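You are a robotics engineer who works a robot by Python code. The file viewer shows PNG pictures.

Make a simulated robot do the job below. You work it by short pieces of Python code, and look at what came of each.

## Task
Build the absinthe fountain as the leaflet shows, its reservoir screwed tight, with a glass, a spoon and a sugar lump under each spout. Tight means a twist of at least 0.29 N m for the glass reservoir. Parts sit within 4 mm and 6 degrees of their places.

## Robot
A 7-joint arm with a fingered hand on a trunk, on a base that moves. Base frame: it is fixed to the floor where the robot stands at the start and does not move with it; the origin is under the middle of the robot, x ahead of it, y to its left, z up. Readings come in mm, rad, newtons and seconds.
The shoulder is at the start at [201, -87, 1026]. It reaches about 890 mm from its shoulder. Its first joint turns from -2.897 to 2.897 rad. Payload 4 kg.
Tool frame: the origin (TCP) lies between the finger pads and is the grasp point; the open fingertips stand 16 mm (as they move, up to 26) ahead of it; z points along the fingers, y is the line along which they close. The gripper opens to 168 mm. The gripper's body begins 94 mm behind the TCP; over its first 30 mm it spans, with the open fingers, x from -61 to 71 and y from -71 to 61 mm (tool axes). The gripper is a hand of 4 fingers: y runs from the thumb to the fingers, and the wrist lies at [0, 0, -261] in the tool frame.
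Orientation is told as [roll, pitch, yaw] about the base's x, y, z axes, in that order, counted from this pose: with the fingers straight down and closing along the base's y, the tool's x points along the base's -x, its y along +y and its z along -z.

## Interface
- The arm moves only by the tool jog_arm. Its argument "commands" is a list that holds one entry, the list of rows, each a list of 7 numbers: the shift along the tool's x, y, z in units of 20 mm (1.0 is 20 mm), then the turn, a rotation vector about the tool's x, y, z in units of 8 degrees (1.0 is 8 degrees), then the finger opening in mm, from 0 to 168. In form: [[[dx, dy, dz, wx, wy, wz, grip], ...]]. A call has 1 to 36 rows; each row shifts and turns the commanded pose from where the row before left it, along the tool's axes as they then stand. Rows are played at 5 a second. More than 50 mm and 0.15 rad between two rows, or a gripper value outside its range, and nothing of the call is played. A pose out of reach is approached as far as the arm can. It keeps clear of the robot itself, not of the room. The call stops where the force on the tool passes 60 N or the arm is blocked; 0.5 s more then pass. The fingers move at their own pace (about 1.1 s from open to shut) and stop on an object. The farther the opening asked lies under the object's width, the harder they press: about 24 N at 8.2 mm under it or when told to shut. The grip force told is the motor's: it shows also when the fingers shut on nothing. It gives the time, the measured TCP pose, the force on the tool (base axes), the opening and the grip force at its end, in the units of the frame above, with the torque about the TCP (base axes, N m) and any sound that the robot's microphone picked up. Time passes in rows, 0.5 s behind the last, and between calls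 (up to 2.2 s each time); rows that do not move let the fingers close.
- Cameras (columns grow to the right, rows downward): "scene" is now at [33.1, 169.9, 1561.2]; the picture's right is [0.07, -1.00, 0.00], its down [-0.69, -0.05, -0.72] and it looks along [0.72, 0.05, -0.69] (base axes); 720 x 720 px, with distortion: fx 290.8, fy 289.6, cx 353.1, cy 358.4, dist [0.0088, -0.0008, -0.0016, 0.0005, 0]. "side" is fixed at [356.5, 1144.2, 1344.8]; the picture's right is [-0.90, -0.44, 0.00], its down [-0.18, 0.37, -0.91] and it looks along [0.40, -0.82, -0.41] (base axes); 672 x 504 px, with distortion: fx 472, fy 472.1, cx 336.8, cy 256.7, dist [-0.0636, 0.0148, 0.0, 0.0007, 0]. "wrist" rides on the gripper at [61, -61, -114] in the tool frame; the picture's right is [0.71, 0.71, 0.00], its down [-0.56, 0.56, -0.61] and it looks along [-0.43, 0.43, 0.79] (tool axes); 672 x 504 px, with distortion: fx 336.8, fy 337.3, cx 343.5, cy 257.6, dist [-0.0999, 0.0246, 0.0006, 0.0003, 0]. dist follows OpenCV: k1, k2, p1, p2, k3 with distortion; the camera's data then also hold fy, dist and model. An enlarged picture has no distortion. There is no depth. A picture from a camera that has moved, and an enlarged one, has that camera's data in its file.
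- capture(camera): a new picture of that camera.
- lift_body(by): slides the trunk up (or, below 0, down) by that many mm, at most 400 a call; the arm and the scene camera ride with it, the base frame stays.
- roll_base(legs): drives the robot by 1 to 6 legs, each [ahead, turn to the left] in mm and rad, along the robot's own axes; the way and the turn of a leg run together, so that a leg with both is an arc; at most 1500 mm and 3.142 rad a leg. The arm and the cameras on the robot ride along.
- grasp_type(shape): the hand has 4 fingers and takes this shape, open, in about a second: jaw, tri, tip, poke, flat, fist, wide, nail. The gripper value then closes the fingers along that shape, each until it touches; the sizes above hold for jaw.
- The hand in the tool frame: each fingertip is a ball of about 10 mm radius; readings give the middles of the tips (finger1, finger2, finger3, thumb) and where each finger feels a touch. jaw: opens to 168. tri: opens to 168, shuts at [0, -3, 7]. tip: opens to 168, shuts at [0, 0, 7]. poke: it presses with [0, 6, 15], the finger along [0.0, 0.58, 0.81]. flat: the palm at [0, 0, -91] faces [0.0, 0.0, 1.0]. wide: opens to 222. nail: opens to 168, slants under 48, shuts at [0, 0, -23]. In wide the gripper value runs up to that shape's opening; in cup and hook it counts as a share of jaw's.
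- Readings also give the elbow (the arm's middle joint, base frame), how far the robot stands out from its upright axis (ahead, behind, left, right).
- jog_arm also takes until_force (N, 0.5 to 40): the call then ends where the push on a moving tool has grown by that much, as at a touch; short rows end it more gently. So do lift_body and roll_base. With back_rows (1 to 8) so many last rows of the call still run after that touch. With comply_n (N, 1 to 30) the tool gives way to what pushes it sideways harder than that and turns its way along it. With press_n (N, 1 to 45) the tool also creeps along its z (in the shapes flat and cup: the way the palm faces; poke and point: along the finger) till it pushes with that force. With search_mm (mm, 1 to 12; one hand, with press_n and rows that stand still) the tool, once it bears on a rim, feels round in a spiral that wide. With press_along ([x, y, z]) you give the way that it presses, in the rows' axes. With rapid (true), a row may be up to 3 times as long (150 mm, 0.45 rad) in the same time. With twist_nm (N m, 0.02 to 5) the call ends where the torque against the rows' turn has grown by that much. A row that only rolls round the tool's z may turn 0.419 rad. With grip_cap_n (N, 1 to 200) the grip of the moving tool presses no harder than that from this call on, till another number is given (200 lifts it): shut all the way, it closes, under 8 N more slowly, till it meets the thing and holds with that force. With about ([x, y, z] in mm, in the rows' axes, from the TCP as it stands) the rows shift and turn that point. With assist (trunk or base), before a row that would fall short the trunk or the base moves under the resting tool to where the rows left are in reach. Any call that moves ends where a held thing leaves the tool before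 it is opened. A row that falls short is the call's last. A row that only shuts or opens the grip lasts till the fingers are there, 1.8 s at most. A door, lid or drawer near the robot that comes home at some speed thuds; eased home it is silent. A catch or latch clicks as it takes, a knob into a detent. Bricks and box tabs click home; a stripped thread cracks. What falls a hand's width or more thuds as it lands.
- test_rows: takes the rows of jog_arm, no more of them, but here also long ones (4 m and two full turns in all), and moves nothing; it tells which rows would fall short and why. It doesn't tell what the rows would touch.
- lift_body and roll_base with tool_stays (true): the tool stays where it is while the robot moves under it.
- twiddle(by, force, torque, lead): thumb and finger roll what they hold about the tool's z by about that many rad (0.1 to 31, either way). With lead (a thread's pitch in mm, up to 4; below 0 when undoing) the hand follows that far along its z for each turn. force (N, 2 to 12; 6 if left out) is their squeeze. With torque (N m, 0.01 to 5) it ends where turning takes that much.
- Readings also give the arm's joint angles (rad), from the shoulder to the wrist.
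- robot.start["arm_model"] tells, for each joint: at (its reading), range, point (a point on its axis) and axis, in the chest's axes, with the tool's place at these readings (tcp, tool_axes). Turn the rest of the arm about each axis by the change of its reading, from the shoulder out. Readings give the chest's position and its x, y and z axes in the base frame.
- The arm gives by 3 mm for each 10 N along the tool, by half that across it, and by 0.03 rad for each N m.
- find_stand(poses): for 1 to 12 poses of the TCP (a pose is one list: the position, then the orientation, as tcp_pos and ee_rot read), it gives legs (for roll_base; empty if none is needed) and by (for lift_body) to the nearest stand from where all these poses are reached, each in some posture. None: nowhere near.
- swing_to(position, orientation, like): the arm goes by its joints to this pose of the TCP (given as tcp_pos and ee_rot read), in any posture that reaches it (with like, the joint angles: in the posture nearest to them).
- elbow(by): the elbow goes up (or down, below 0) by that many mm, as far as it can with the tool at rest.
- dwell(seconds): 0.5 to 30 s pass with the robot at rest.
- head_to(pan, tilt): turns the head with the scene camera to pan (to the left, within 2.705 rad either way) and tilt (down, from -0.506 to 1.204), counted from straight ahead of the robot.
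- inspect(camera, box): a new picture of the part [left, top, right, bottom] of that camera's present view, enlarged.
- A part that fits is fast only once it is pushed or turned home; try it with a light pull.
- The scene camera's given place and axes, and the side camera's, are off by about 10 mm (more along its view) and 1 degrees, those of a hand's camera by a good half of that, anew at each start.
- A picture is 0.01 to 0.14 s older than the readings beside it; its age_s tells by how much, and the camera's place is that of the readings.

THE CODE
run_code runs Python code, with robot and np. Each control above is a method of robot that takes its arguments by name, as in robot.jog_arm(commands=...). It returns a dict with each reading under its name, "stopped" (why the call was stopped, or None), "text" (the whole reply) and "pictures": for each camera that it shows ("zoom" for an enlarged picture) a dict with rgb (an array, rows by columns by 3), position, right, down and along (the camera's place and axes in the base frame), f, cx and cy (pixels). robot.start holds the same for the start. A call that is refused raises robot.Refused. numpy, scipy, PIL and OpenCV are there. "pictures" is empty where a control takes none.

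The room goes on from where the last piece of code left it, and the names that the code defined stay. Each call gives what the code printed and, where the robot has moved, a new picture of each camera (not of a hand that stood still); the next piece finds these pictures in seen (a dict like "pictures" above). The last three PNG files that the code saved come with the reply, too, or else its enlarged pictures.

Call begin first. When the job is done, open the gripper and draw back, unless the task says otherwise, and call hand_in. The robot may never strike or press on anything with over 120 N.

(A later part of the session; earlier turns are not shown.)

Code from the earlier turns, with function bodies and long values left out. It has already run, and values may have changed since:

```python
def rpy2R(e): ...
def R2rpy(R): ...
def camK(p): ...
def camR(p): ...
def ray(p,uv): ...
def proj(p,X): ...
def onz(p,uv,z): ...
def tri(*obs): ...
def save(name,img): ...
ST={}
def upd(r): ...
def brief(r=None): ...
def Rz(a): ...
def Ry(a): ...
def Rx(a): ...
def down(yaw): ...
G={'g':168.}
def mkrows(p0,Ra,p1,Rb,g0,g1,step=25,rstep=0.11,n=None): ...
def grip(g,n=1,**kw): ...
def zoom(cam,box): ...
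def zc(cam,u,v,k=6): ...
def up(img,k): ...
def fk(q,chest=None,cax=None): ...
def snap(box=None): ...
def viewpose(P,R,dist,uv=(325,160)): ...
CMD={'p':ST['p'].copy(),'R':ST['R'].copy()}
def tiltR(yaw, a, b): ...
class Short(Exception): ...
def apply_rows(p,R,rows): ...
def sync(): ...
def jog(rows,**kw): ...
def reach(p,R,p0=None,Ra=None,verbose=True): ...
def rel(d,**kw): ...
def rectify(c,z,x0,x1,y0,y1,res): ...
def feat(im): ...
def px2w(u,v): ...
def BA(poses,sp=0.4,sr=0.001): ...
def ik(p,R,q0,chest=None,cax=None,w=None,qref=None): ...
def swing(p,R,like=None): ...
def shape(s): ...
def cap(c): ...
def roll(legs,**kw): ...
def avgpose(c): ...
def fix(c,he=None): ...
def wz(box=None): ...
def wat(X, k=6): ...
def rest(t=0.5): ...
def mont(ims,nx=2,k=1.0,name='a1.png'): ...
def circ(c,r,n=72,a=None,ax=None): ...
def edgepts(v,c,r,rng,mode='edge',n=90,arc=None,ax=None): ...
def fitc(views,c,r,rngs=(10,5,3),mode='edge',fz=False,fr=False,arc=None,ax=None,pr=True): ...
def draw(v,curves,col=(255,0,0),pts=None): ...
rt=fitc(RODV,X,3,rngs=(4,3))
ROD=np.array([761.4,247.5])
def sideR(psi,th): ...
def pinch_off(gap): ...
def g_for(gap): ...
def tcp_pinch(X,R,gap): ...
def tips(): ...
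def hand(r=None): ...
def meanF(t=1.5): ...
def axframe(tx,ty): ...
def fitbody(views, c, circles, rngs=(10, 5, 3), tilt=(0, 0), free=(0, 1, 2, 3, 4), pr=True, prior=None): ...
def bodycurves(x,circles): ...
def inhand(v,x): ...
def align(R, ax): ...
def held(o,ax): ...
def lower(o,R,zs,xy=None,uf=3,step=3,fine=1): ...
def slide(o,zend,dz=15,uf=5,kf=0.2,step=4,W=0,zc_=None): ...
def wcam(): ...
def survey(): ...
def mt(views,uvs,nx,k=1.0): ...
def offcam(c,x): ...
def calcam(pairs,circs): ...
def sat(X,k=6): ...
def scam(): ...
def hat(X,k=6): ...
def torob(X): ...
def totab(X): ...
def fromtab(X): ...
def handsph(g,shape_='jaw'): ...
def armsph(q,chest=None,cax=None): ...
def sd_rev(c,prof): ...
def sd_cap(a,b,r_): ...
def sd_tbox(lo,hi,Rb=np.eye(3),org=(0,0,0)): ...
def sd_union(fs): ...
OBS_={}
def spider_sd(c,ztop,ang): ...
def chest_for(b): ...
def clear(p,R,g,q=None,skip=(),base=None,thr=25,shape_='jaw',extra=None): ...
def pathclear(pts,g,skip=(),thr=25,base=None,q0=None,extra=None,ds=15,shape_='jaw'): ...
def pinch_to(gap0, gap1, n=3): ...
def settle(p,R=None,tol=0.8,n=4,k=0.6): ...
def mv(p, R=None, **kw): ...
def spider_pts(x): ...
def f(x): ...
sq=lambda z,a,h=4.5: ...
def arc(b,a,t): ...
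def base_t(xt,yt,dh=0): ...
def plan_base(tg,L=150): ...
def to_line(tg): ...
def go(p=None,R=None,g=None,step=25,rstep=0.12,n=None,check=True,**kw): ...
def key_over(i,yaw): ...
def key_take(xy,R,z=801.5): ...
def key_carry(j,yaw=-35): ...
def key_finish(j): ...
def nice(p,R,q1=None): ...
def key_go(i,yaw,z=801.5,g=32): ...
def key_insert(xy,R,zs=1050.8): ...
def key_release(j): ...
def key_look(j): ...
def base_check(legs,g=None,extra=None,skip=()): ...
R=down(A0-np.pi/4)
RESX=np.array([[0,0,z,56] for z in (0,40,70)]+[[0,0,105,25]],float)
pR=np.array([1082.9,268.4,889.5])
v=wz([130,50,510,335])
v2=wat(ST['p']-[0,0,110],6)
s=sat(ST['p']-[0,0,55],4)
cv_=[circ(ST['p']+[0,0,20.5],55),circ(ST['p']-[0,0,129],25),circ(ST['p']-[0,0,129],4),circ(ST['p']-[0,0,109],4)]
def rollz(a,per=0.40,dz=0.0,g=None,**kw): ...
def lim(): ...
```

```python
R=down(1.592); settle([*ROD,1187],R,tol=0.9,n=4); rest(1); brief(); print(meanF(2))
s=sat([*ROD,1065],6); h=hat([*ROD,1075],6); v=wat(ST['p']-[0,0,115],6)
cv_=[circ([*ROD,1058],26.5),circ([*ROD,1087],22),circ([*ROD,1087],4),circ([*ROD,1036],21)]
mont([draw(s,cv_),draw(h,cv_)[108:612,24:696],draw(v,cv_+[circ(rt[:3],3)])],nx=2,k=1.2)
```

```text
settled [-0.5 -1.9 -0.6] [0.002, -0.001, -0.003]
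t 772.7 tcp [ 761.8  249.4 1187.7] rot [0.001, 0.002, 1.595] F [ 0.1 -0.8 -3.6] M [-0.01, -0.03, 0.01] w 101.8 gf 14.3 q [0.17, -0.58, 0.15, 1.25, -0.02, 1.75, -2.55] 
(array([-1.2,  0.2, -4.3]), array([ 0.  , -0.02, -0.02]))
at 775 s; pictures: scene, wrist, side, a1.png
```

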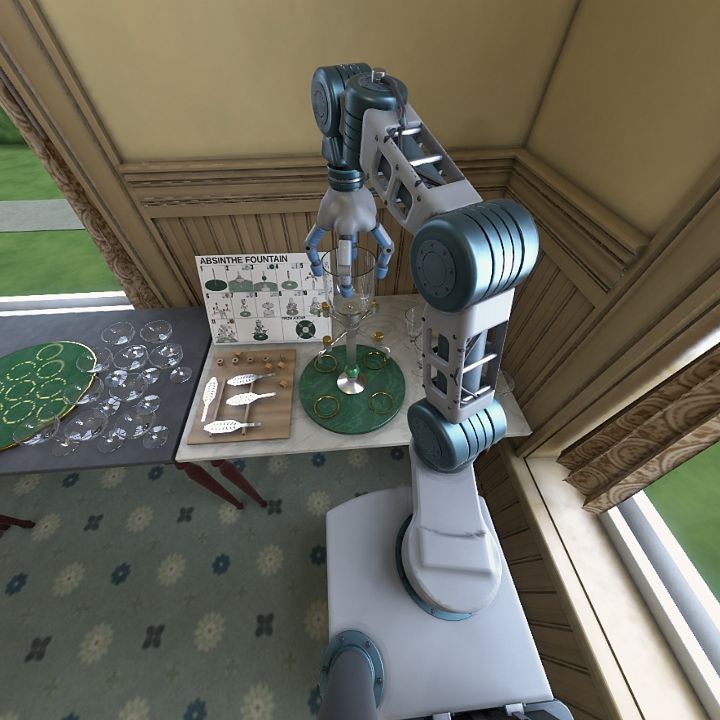

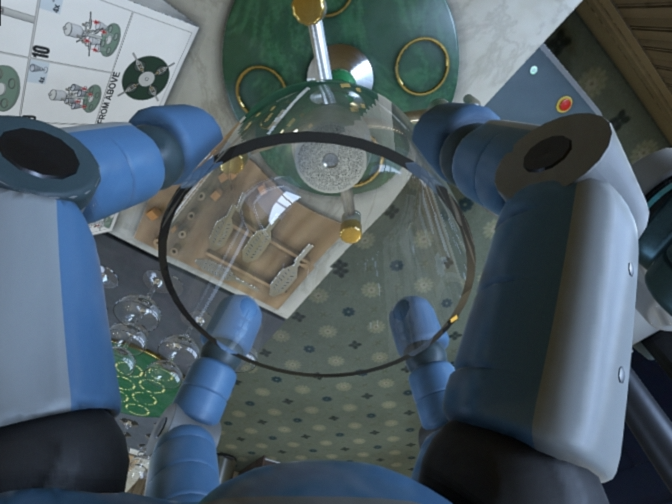

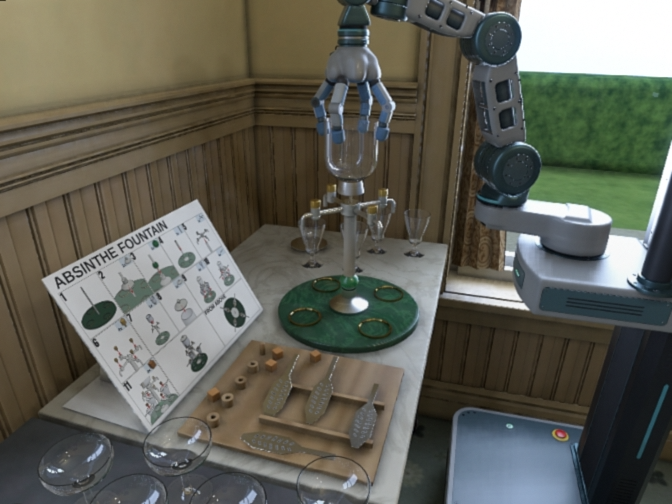

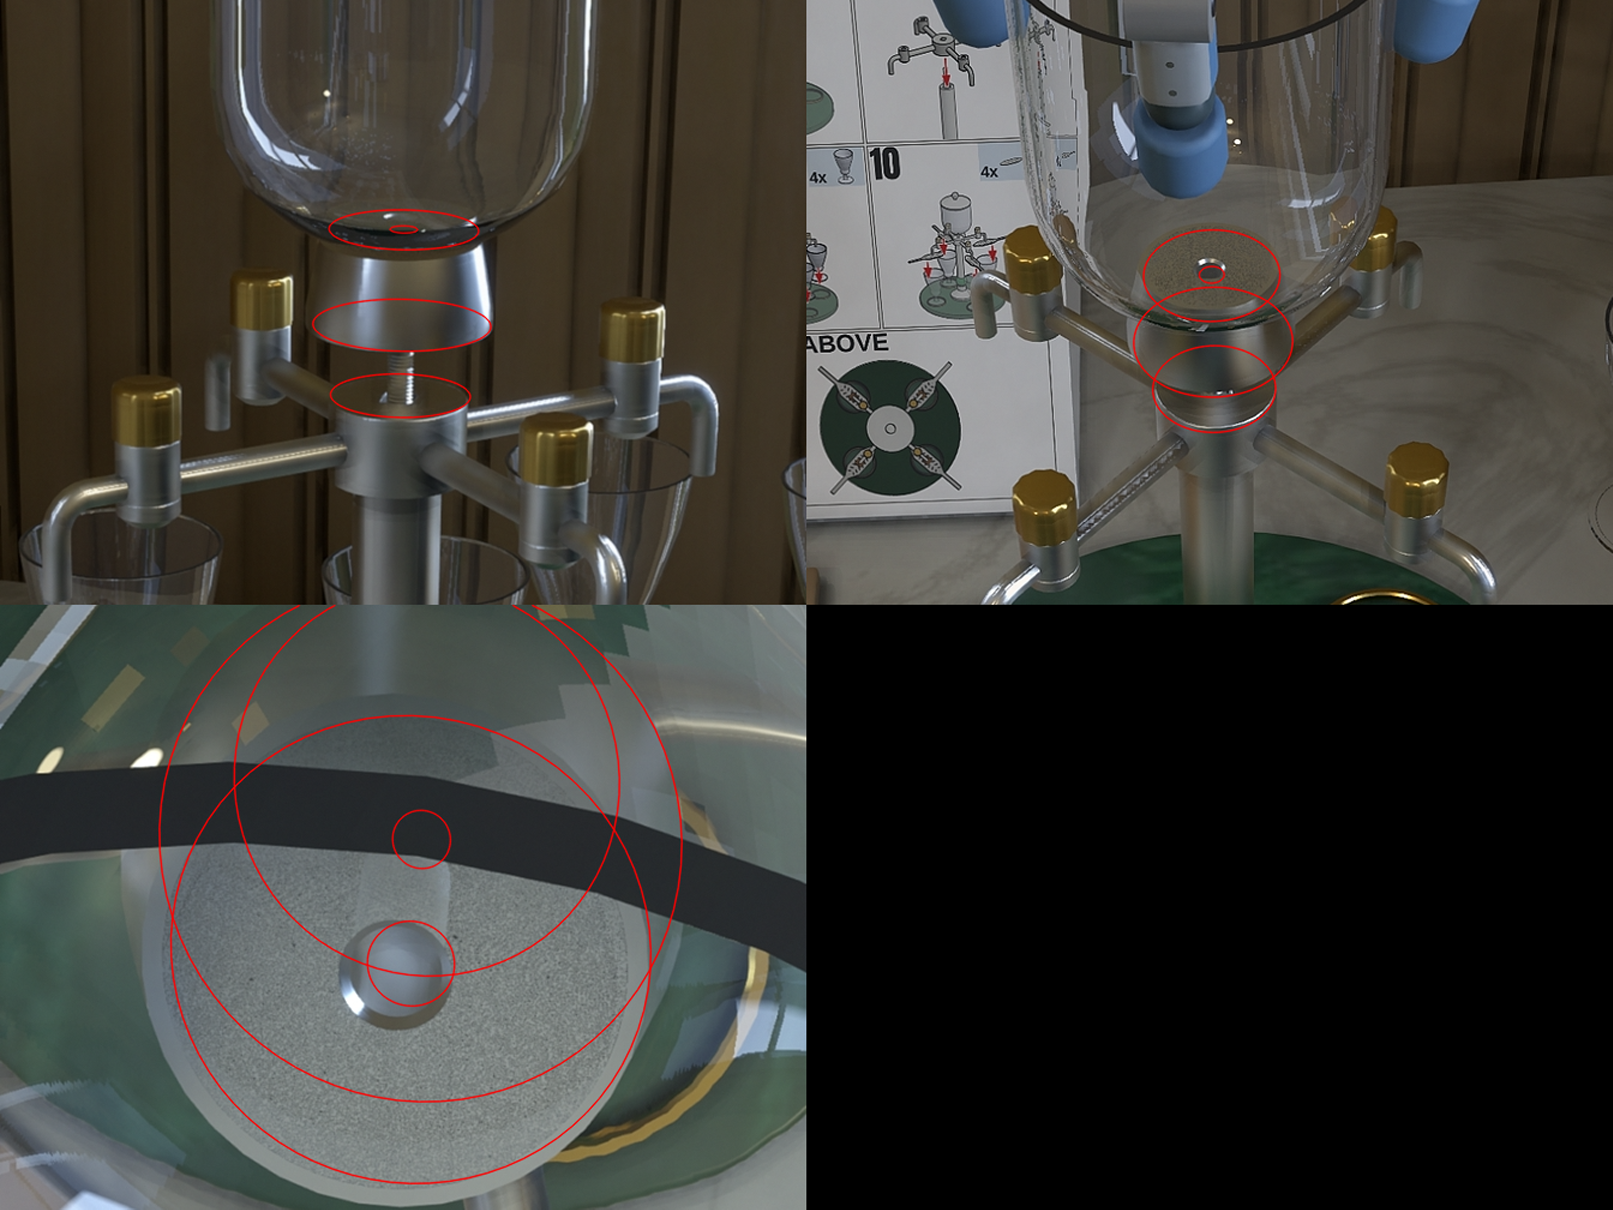

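```python
rel([-0.4,-1.0,-1.5],n=3,check=False); brief()
r=rel([0,0,-14],step=0.8,until_force=3,check=False); brief(); print(meanF(1.5)); print(r['text'])
s=sat([*ROD,1065],6); h=hat([*ROD,1075],6); zb_=ST['p'][2]-129.5
cv_=[circ([*ROD,zb_],27.5),circ([*ROD,1036],21)]
mont([draw(s,cv_),draw(h,cv_)[108:612,24:696]],nx=2,k=1.2)
```

```text
t 775.8 tcp [ 761.7  248.5 1186.6] rot [0.001, 0.002, 1.595] F [-0.2  0.4 -4.2] M [0.0, -0.03, -0.01] w 101.8 gf 13.8 q [0.17, -0.59, 0.14, 1.26, -0.02, 1.74, -2.55] 
t 780.7 tcp [ 760.9  246.1 1171.9] rot [-0.001, -0.001, 1.597] F [ 0.5  0.3 -4.1] M [0.17, -0.07, 0.0] w 102.0 gf 15.5 q [0.19, -0.61, 0.12, 1.33, -0.01, 1.68, -2.55] 
(array([ 0.3,  0.7, -3.6]), array([ 0.17, -0.05, -0.01]))
time_s: 780.7
tcp_pos: [760.9, 246.1, 1171.9]
ee_rot: [-0.001, -0.001, 1.597]
force: [0.5, 0.3, -4.1]
moment: [0.17, -0.07, 0.0]
grip_width: 102.0
grip_force: 15.5
shape: jaw
fingertips: [[60.1, 0.1, 6.8], [-0.1, 61.1, 6.7], [-61.8, 0.5, 7.6], [-0.4, -61.3, 6.8]]
touch: [[53.7, 0.1, 7.2], [0.2, 53.4, 6.1], [-54.2, 0.2, 8.1], [0.2, -53.2, 6.2]]
joint angles: [0.19, -0.611, 0.124, 1.332, -0.007, 1.684, -2.552]
elbow: [530.1, 84.6, 1365.5]
joints allow a turn about the tool's z of: [5.934, -0.524]
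trunk travel left (down, up): [-592.0, -2.0]
robot x, y, heading: [251.4, 31.5, 0.185]
stands out: [636.0, 258.0, 267.0, 267.0]
chest position: [251.0, 36.7, 1108.5]
chest axes: [[0.9825, 0.1865, -0.0004], [-0.1865, 0.9825, -0.0002], [0.0003, 0.0003, 1.0]]
head pan, tilt: [-0.099, 0.902]
at 782 s; pictures: scene, wrist, side, a1.png
```

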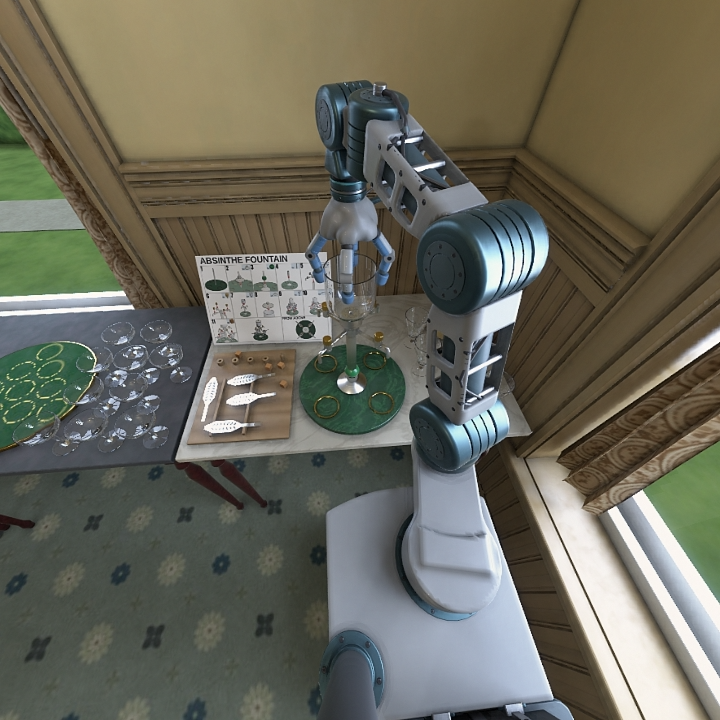

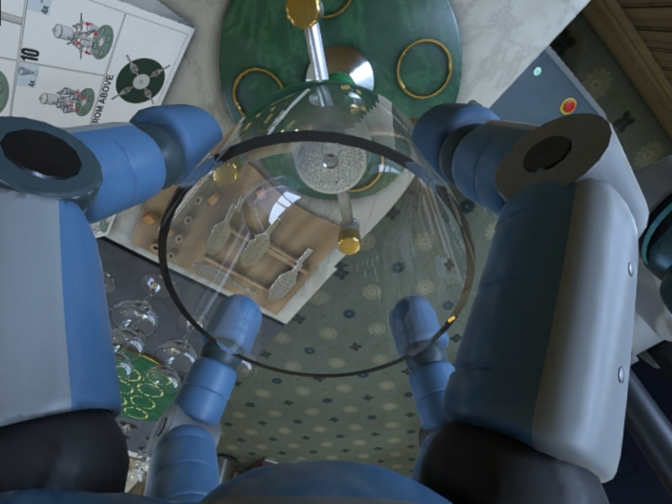

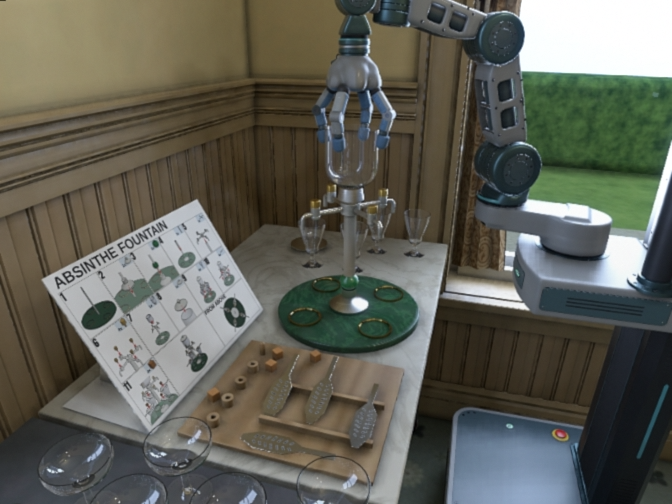

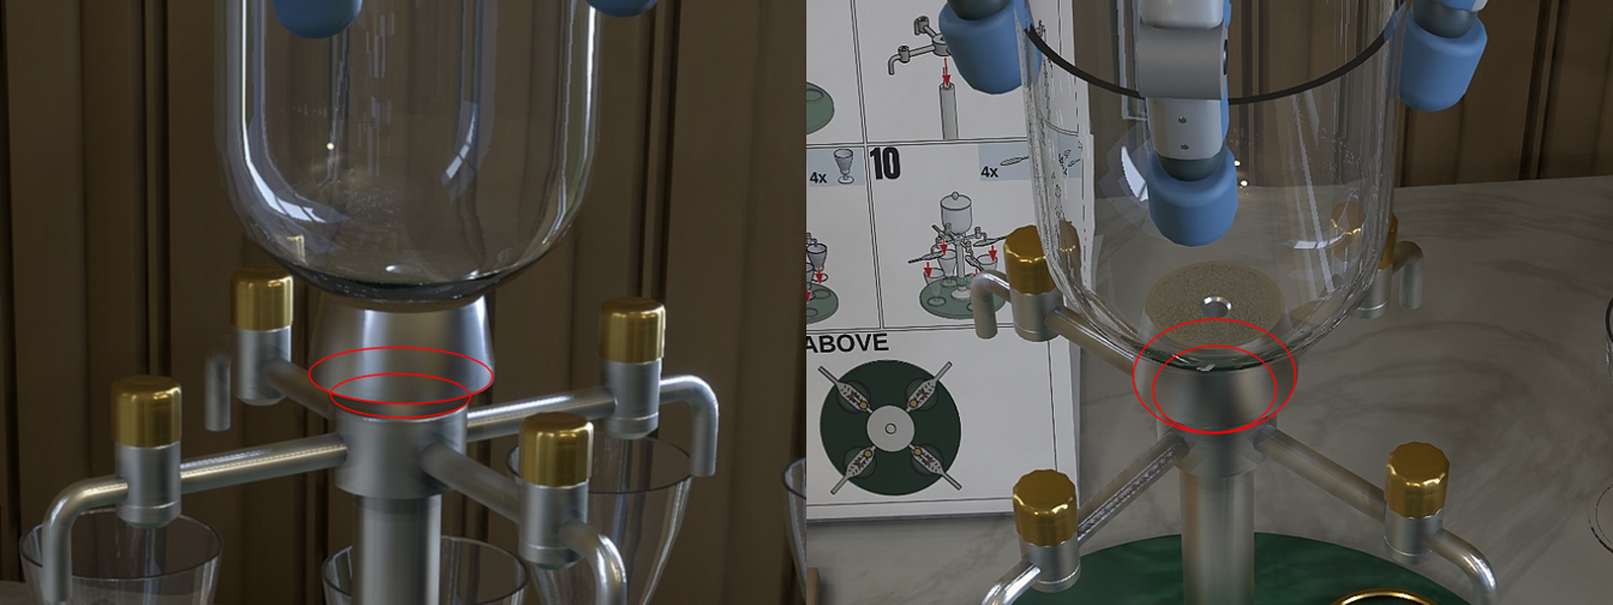

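```python
rel([0.3,0.8,0],n=2,check=False); print(meanF(1))
r=rel([0,0,-8],step=0.6,until_force=3,check=False); brief(); print(meanF(1.5)); print(r['text'].split('\n')[-1])
def resview():
    s=sat([*ROD,1050],6); u=proj(s,[*ROD,1045]).astype(int)
    return up(draw(s,[circ([*ROD,1036],21)])[u[1]-90:u[1]+90,u[0]-120:u[0]+120],2.8)
mont([resview()],nx=1)
```

```text
(array([ 0.7,  0.9, -3.7]), array([ 0.07, -0.03, -0.03]))
STOPPED stopped in row 8: the force on the tool changed by as much as was asked; the commanded pose now lies on the row's line, as far along as the tool got
t 786.1 tcp [ 762.4  246.7 1170.6] rot [-0.002, 0.001, 1.593] F [-0.1  0.4 -3.7] M [0.14, 0.02, 0.01] w 102.3 gf 15.6 q [0.19, -0.61, 0.13, 1.33, -0.02, 1.68, -2.54] STOP:stopped in row 8: the force on the tool changed by as much as was asked; the commanded pose now lies on the row's line, as far along as the tool got
(array([ 0.7,  1.1, -3.6]), array([ 0.07, -0.04, -0.03]))
stopped in row 8: the force on the tool changed by as much as was asked; the commanded pose now lies on the row's line, as far along as the tool got
at 788 s; pictures: scene, wrist, side, a1.png
```

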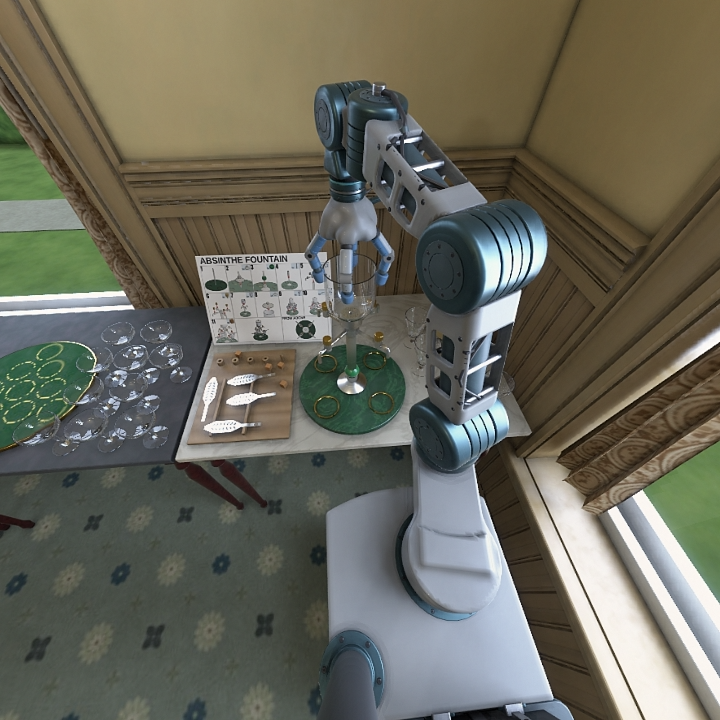

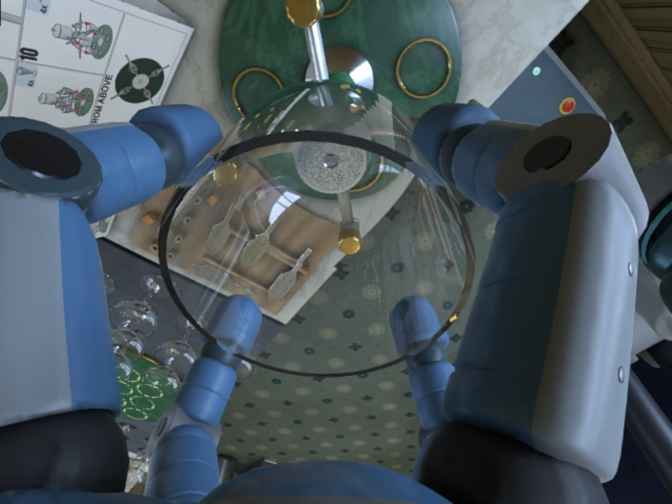

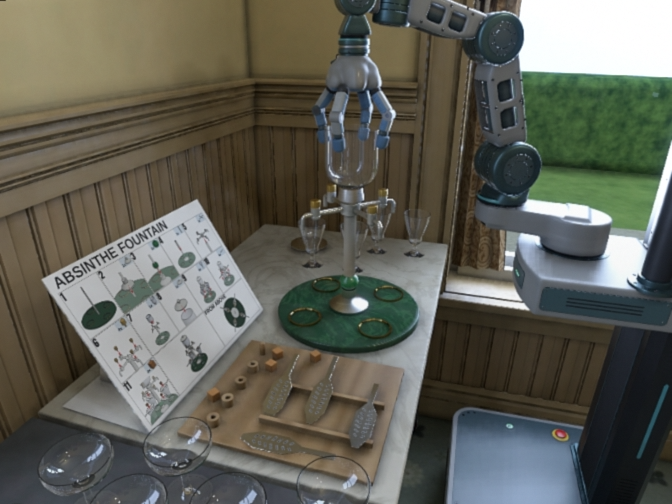

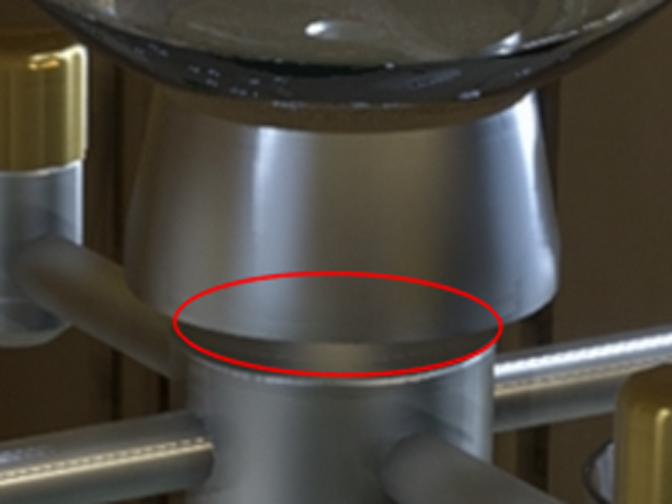

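```python
rel([0,0.4,-1.4],n=2,check=False); print(meanF(1)); brief()
TURN=0.
def screw(a,per=0.2,tw=0.2,pitch=1.25,Ft=1.0):
    global TURN
    F=np.array(ST['force']); M=np.array(ST['moment'])
    dz=a/(2*np.pi)*pitch+np.clip((Ft-F[2])*0.2,-0.8,0.8)
    lat=np.clip(0.2*np.array([-M[1],M[0]])/0.13,-0.7,0.7)
    n=int(np.ceil(a/per-1e-6)); y0=ST['ee_rot'][2]
    rows=mkrows(CMD['p'],CMD['R'],CMD['p']+[lat[0],lat[1],-dz],CMD['R']@Rz(a),G['g'],G['g'],n=n)
    r=jog(rows,twist_nm=tw); TURN+=(y0-ST['ee_rot'][2]+1.0)%(2*np.pi)-1.0
    print('turn %.2f'%TURN,'tcp',ST['p'],'F',ST['force'],'M',ST['moment'],'gf',ST['grip_force'],'q7',ST['joint angles'][6],[l for l in r['text'].split('\n') if 'sound' in l or 'heard' in l])
    return r
for i in range(4):
    r=screw(1.35)
    if r['stopped']: break
print(lim()); print(meanF(1)); mont([resview()],nx=1)
```

```text
(array([-0.3,  0.2, -4.2]), array([ 0.01, -0.01, -0.01]))
t 789.5 tcp [ 761.8  248.5 1170.1] rot [0.002, 0.004, 1.596] F [-0.3  0.2 -4.2] M [0.01, -0.01, -0.01] w 102.3 gf 15.4 q [0.19, -0.61, 0.13, 1.33, -0.02, 1.68, -2.54] 
turn 1.35 tcp [ 761.5  248.3 1168.5] F [-0.4, 0.1, -2.7] M [0.01, 0.01, -0.02] gf 15.7 q7 -1.257 []
turn 2.70 tcp [ 761.6  248.5 1168.4] F [-0.9, -0.1, -5.7] M [0.02, 0.01, -0.03] gf 16.0 q7 -0.026 []
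turn 4.05 tcp [ 761.8  248.4 1168. ] F [-0.8, 1.5, -2.8] M [0.08, 0.0, -0.06] gf 15.8 q7 1.232 []
turn 5.41 tcp [ 762.2  247.3 1168.4] F [0.5, 0.9, 2.1] M [-0.05, 0.0, 0.02] gf 15.4 q7 2.503 []
["joints allow a turn about the tool's z of: [0.524, -5.934]"]
(array([-0.6,  0.1,  2.5]), array([ 0.01,  0.03, -0.01]))
at 798 s; pictures: scene, wrist, side, a1.png
```

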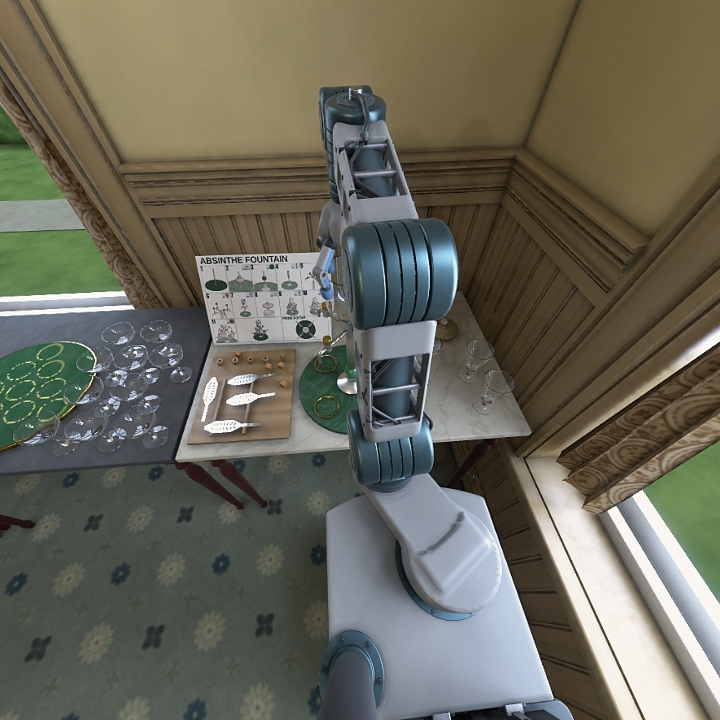

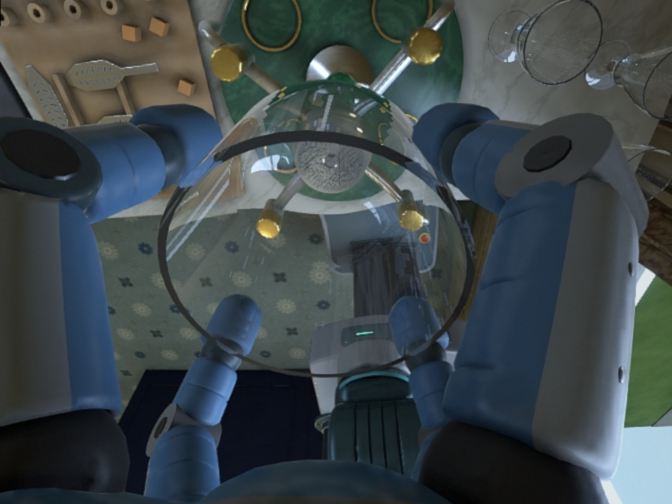

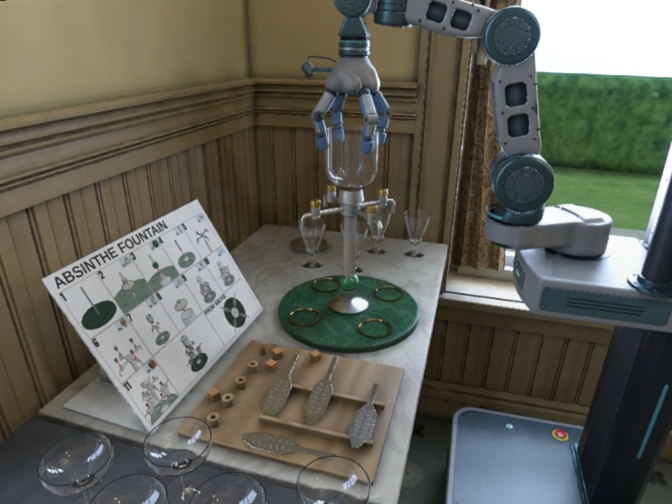

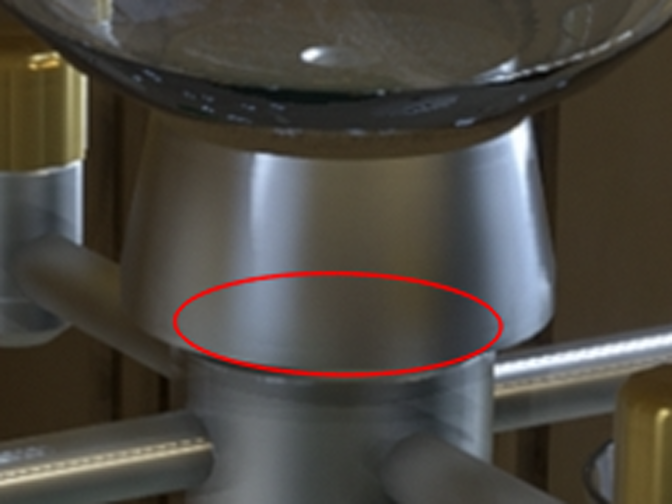

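```python
for i in range(7):
    rel([0,0,0.8],n=1,check=False); F,M=meanF(0.6); print(F,M,ST['p'])
    if F[2]<-8: break
mont([resview()],nx=1)
```

```text
[-0.1  0.1  3.3] [-0.03  0.02  0.  ] [ 762.2  247.3 1168.3]
[-0.6  0.2 -2.2] [-0.06  0.02 -0.03] [ 762.2  247.4 1168.5]
[-1.3 -1.9 -5.6] [0.   0.02 0.  ] [ 762.3  247.4 1168.6]
[-1.7  1.  -5.3] [ 0.01  0.   -0.01] [ 762.3  247.3 1168.7]
[-2.6  1.1 -8.9] [ 0.01  0.04 -0.01] [ 762.3  247.3 1168.8]
at 805 s; pictures: scene, wrist, side, a1.png
```

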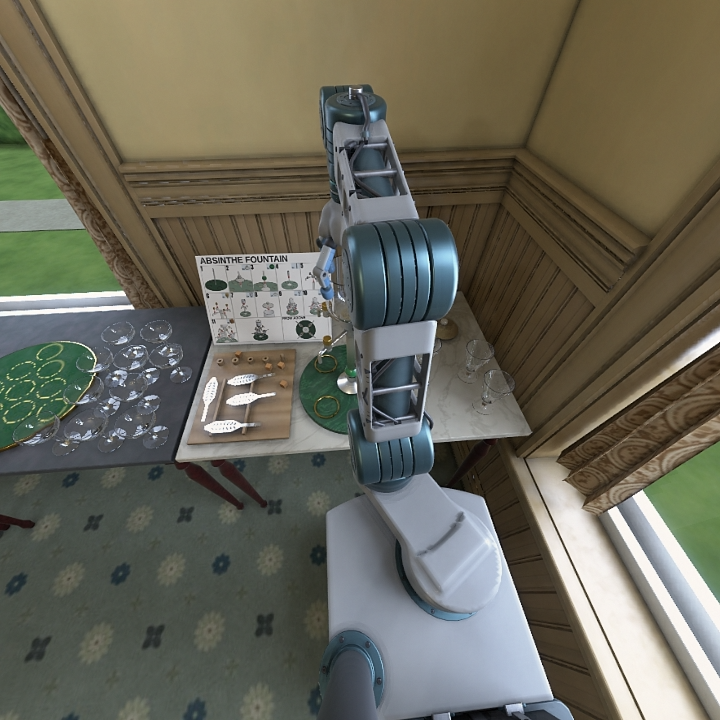

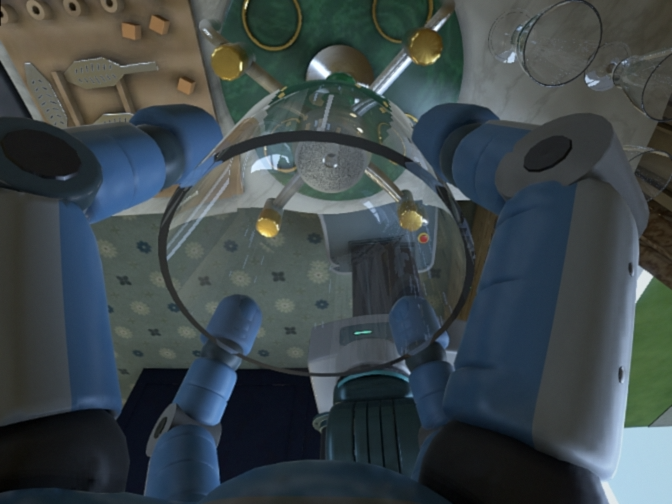

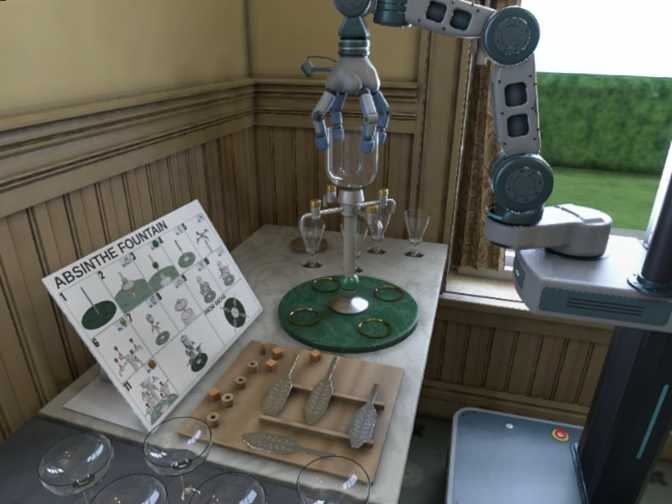

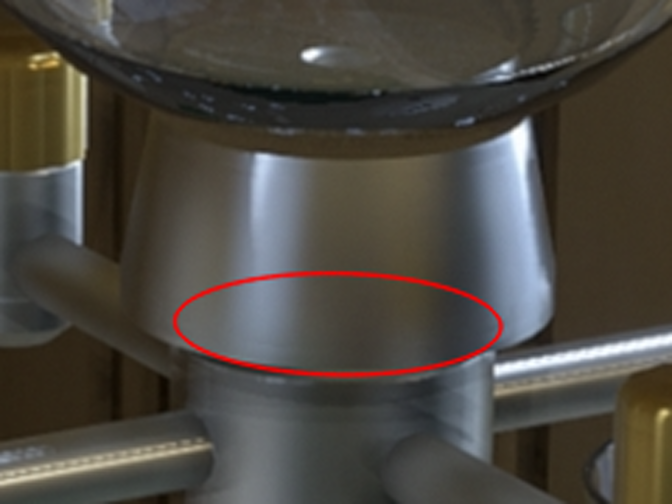

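```python
def regrip():
    grip(130,2); p=np.array([761.6,247.7,ST['p'][2]])
    a=ST['joint angles'][6]+2.55; rollz(-a*1.07,per=0.35); brief()
    settle(p,down(ST['ee_rot'][2]),tol=1.0,n=4)
    grip(112,2); grip(98,3); hand(); print(meanF(1))
rel([0,0,-2.4],n=2,check=False); print(meanF(0.6))
regrip()
for i in range(6):
    r=screw(0.9,per=0.06,tw=0.14,pitch=2.0,Ft=0)
    if r['stopped'] or abs(ST['moment'][2])>0.15: break
print(meanF(1)); mont([resview()],nx=1)
```

```text
(array([-0.1,  0.1, -3.4]), array([ 0.05,  0.01, -0.01]))
t 811.1 tcp [ 761.   248.2 1168.4] rot [0.001, -0.002, 1.595] F [-0.1  0.7  1. ] M [-0.02, 0.0, 0.04] w 131.3 gf 0.0 q [0.19, -0.62, 0.12, 1.35, 0.02, 1.67, -2.57] 
settled [0.4 0.9 0.7] [-0.001, -0.0, -0.004]
w 103.3 gf 16.0 tips [[61.1, 0.2, 6.9], [0.2, 60.6, 5.9], [-62.1, 0.0, 7.6], [0.1, -60.7, 6.3]] touch ['touch: [[55.4, -0.7, 6.8], [1.0, 54.5, 6.7], [-55.1, 1.1, 7.3], [-0.5, -55.5, 6.1]]']
(array([ 0.6,  0. , -0.9]), array([ 0.  ,  0.1 , -0.02]))
turn 6.30 tcp [ 760.5  247.3 1166.7] F [-0.5, -1.1, 0.1] M [0.02, 0.0, 0.06] gf 15.3 q7 -1.738 []
turn 7.20 tcp [ 760.6  247.6 1166.6] F [-2.6, -0.8, 0.1] M [-0.06, -0.05, 0.03] gf 16.9 q7 -0.866 []
turn 8.11 tcp [ 760.9  247.6 1166.5] F [-4.0, 1.0, -0.3] M [0.05, -0.03, 0.04] gf 16.8 q7 -0.021 []
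turn 9.01 tcp [ 762.4  248.2 1165.7] F [-0.7, -2.1, -0.7] M [0.0, -0.06, 0.01] gf 16.6 q7 0.822 []
turn 9.91 tcp [ 762.4  247.9 1165.5] F [-1.5, -1.5, 0.7] M [0.03, 0.03, -0.01] gf 16.1 q7 1.662 []
turn 10.81 tcp [ 762.4  247.8 1165.5] F [-1.5, -4.2, -0.5] M [0.0, -0.03, 0.03] gf 16.5 q7 2.492 []
(array([-2.2, -3.7,  0.2]), array([ 0.  , -0.02,  0.01]))
at 841 s; pictures: scene, wrist, side, a1.png
```

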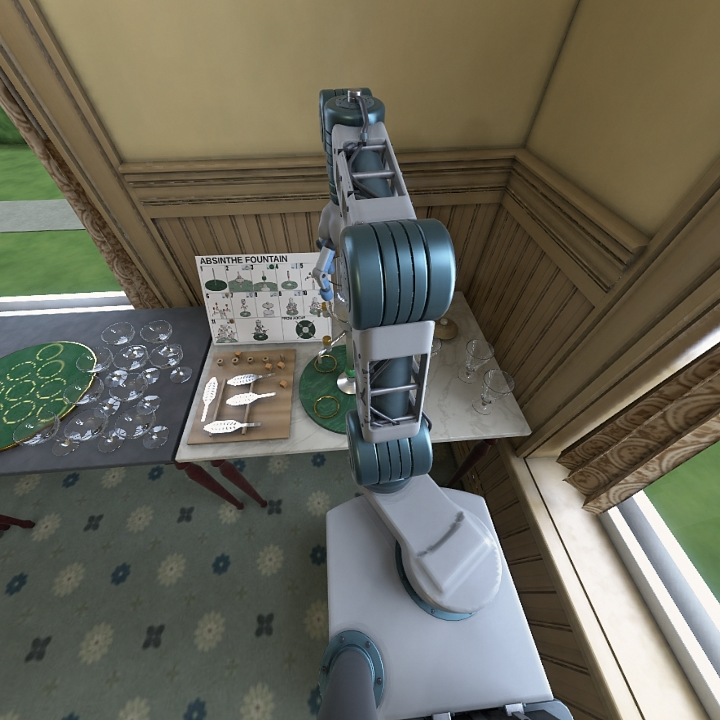

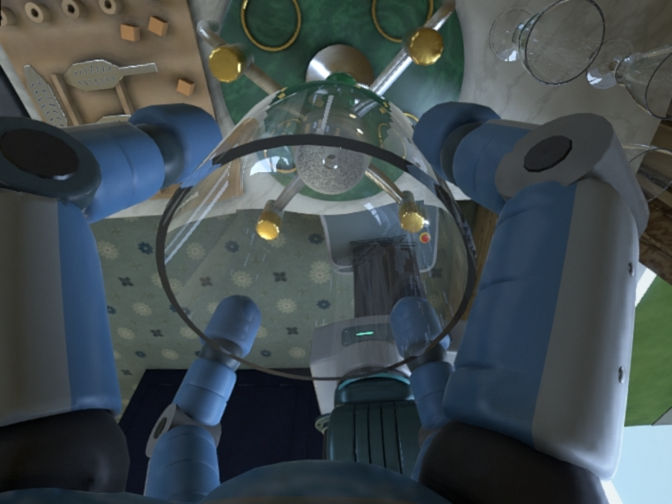

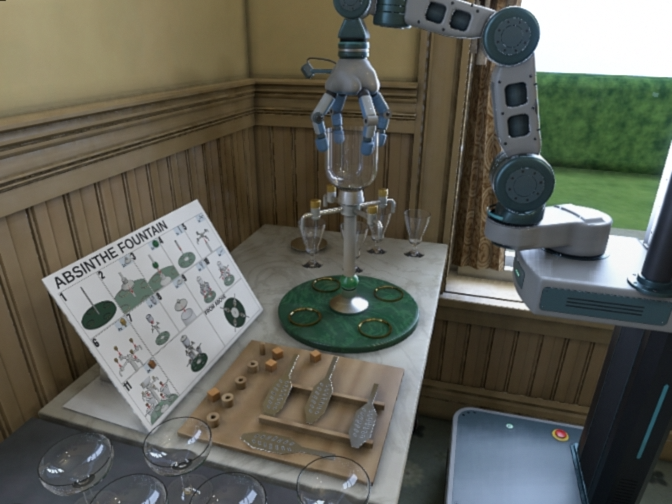

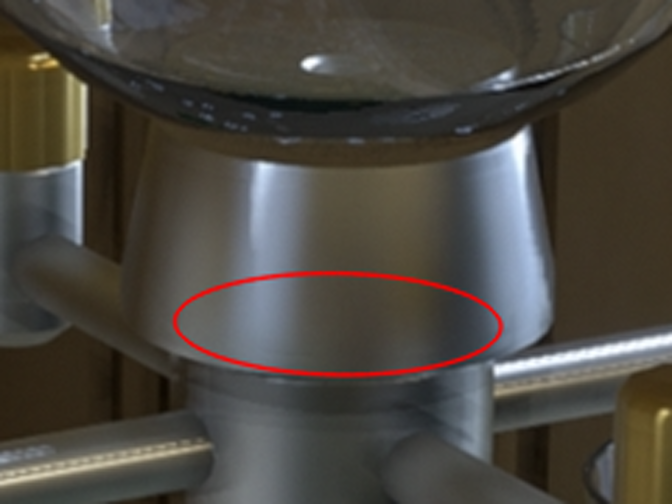

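```python
def screw(a,per=0.2,tw=0.2,pitch=1.25,Ft=0.0):
    global TURN
    F=np.array(ST['force'])
    dz=a/(2*np.pi)*pitch+np.clip((Ft-F[2])*0.15,-0.6,0.6)
    lat=np.clip(0.15*F[:2],-0.6,0.6)
    n=int(np.ceil(a/per-1e-6)); y0=ST['ee_rot'][2]
    rows=mkrows(CMD['p'],CMD['R'],CMD['p']+[lat[0],lat[1],-dz],CMD['R']@Rz(a),G['g'],G['g'],n=n)
    r=jog(rows,twist_nm=tw); TURN+=(y0-ST['ee_rot'][2]+1.0)%(2*np.pi)-1.0
    print('turn %.2f'%TURN,'tcp',ST['p'],'F',ST['force'],'M',ST['moment'],'gf',ST['grip_force'],'q7',ST['joint angles'][6],[l for l in r['text'].split('\n') if 'sound' in l or 'heard' in l])
    return r
regrip()
for i in range(6):
    r=screw(0.9,per=0.05,tw=0.14)
    if r['stopped'] or abs(ST['moment'][2])>0.15: break
print(r['text']); print(meanF(1)); mont([resview()],nx=1)
```

```text
t 847.8 tcp [ 762.3  247.6 1167.7] rot [0.003, 0.003, 1.588] F [-0.5 -0.3  0.1] M [0.0, 0.03, 0.01] w 130.9 gf 0.1 q [0.2, -0.62, 0.14, 1.33, -0.02, 1.67, -2.53] 
settled [-0.3 -0.2  0.4] [0.005, -0.002, 0.001]
w 103.6 gf 16.0 tips [[62.3, 0.0, 7.0], [0.0, 62.9, 7.6], [-62.4, -0.3, 6.6], [-0.2, -61.1, 5.5]] touch ['touch: [[55.4, 1.6, 7.4], [-1.1, 56.0, 6.6], [-55.4, -0.7, 7.0], [1.4, -54.8, 6.6]]']
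(array([-1.4, -1. ,  0.4]), array([0.01, 0.04, 0.03]))
turn 11.71 tcp [ 761.9  247.1 1169.1] F [2.2, -0.8, 0.2] M [0.05, 0.11, 0.0] gf 16.3 q7 -1.702 []
turn 12.60 tcp [ 761.5  246.7 1169. ] F [-0.5, -0.1, 0.8] M [0.0, 0.0, 0.0] gf 16.2 q7 -0.887 []
turn 13.51 tcp [ 761.8  246.3 1167.9] F [-0.6, -1.1, -0.8] M [-0.01, 0.01, 0.04] gf 17.2 q7 -0.035 []
turn 14.40 tcp [ 761.3  247.4 1168.4] F [-3.5, -1.9, -0.4] M [-0.01, -0.09, 0.03] gf 17.1 q7 0.815 []
turn 15.30 tcp [ 761.6  247.9 1168.2] F [-3.9, -1.1, -0.1] M [0.02, -0.07, 0.05] gf 16.4 q7 1.672 []
turn 16.20 tcp [ 761.4  247.3 1167.1] F [-5.6, -0.7, -0.2] M [0.04, -0.06, 0.05] gf 17.7 q7 2.519 []
time_s: 878.7
tcp_pos: [761.4, 247.3, 1167.1]
ee_rot: [0.002, 0.002, 2.482]
force: [-5.6, -0.7, -0.2]
moment: [0.04, -0.06, 0.05]
grip_width: 104.0
grip_force: 17.7
shape: jaw
fingertips: [[62.3, 0.0, 7.0], [-0.4, 61.7, 6.3], [-62.0, 0.2, 7.5], [-0.5, -60.6, 6.4]]
touch: [[55.2, 1.1, 7.1], [-1.3, 56.2, 6.9], [-55.3, -0.9, 7.3], [1.2, -55.3, 7.4]]
joint angles: [-0.532, 0.449, 0.089, 1.391, -0.017, 1.663, 2.519]
elbow: [489.7, 171.0, 1365.4]
joints allow a turn about the tool's z of: [0.524, -5.934]
trunk travel left (down, up): [-593.0, -3.0]
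robot x, y, heading: [251.4, 31.5, 0.185]
stands out: [658.0, 258.0, 267.0, 267.0]
chest position: [249.4, 37.2, 1108.3]
chest axes: [[0.9825, 0.1863, 0.0001], [-0.1863, 0.9825, -0.0003], [-0.0001, 0.0002, 1.0]]
head pan, tilt: [-0.099, 0.902]
(array([-4.1, -0.8, -0.3]), array([0.04, 0.02, 0.05]))
at 880 s; pictures: scene, wrist, side, a1.png
```

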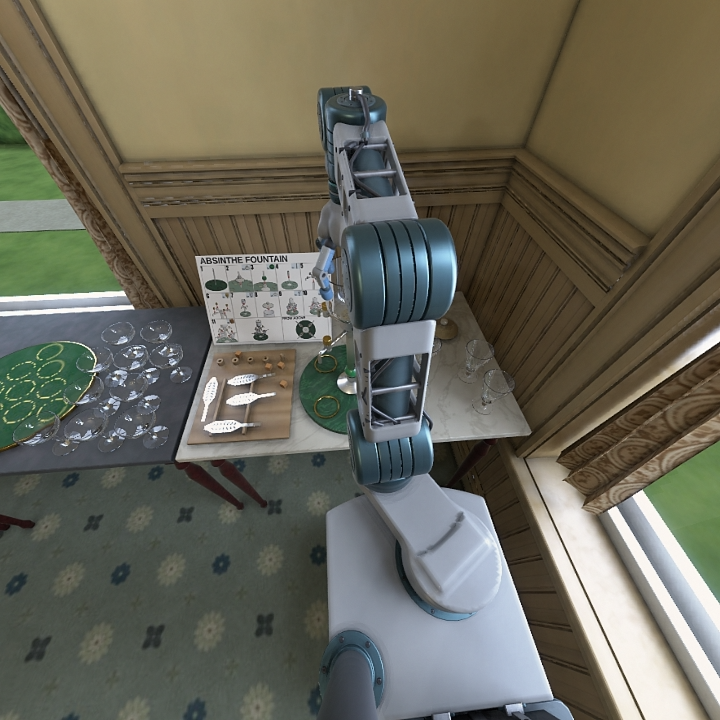

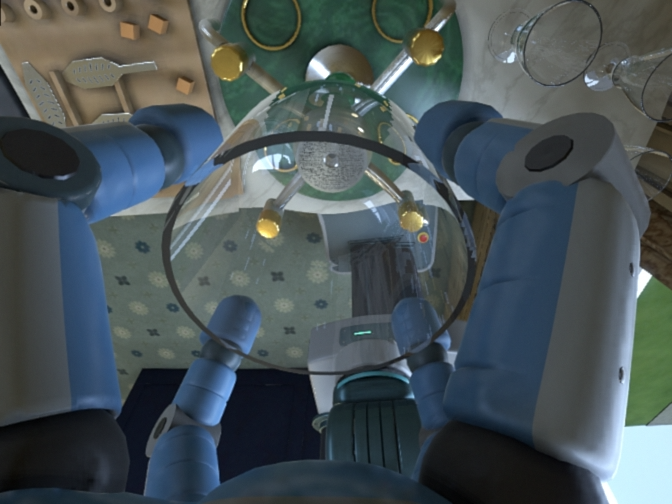

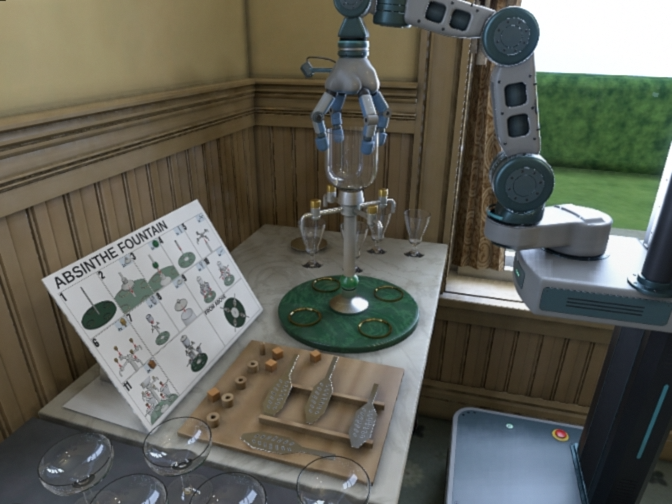

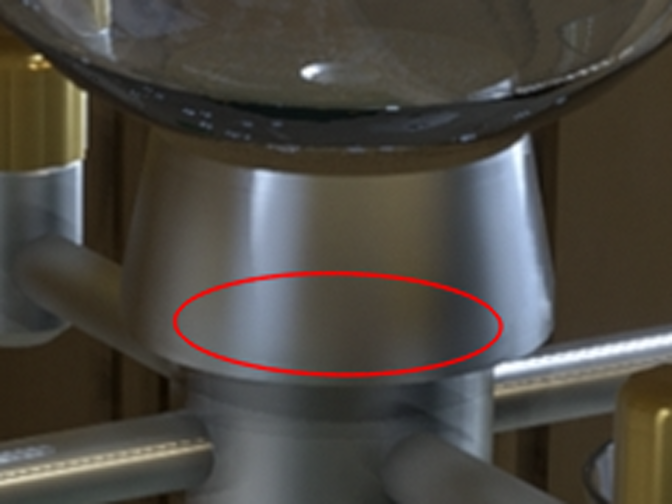

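```python
regrip()
for i in range(11):
    r=screw(0.48,per=0.04,tw=0.12)
    if r['stopped'] or abs(ST['moment'][2])>0.13: break
print(r['text'].split('\n')[-1]); print(meanF(1.5)); mont([resview()],nx=1)
```

```text
t 886.2 tcp [ 762.4  247.7 1168.1] rot [0.001, 0.004, 1.632] F [ 0.7 -0.2 -0.1] M [0.02, 0.0, -0.01] w 131.5 gf 0.1 q [0.21, -0.63, 0.14, 1.33, -0.03, 1.68, -2.56] 
settled [-1.6 -0.6  0.2] [0.003, 0.001, -0.0]
w 101.8 gf 10.9 tips [[60.9, -0.4, 7.2], [0.1, 62.2, 7.1], [-60.2, 0.4, 7.0], [0.0, -59.9, 6.1]] touch ['touch: [[54.4, 0.5, 6.6], [-0.6, 55.0, 6.6], [-54.1, 0.2, 7.6], [0.0, -53.4, 6.1]]']
(array([-0.3,  0.4,  0.3]), array([ 0.01, -0.04, -0.02]))
turn 16.68 tcp [ 763.4  248.2 1171. ] F [0.4, -2.9, -0.5] M [-0.06, 0.03, 0.06] gf 11.8 q7 -2.112 []
turn 17.16 tcp [ 762.6  247.5 1170.7] F [0.1, -5.4, -0.6] M [-0.1, -0.03, 0.07] gf 11.5 q7 -1.676 []
turn 17.64 tcp [ 762.5  247.  1170.9] F [-2.3, -3.1, 0.2] M [-0.21, -0.05, 0.02] gf 12.8 q7 -1.236 []
turn 18.12 tcp [ 762.1  247.  1170.8] F [-1.6, -4.6, 0.5] M [-0.03, -0.05, 0.02] gf 12.8 q7 -0.757 []
turn 18.60 tcp [ 761.   248.1 1171.6] F [0.5, -2.6, 1.5] M [0.0, 0.12, -0.02] gf 12.7 q7 -0.316 []
turn 19.08 tcp [ 760.7  248.1 1171.8] F [-0.6, -0.9, -0.3] M [0.02, 0.12, 0.04] gf 13.5 q7 0.129 []
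turn 19.56 tcp [ 760.7  248.4 1171.6] F [-1.1, 0.0, 0.1] M [0.07, 0.04, 0.05] gf 12.6 q7 0.562 []
turn 20.04 tcp [ 761.6  247.4 1170.6] F [-1.1, -1.8, -0.5] M [0.02, 0.1, 0.02] gf 13.1 q7 1.002 []
turn 20.52 tcp [ 761.8  247.6 1170.6] F [-2.1, 0.6, -0.3] M [0.0, -0.04, 0.05] gf 12.9 q7 1.435 []
turn 20.99 tcp [ 762.   247.6 1170.5] F [-1.6, 1.3, -0.3] M [0.02, -0.02, 0.03] gf 13.1 q7 1.885 []
turn 21.47 tcp [ 762.3  249.7 1171.2] F [-0.3, -1.8, 0.2] M [-0.02, -0.03, 0.06] gf 12.6 q7 2.347 []
head pan, tilt: [-0.099, 0.902]
(array([-0.5, -0.6,  0.9]), array([0.04, 0.04, 0.02]))
at 927 s; pictures: scene, wrist, side, a1.png
```

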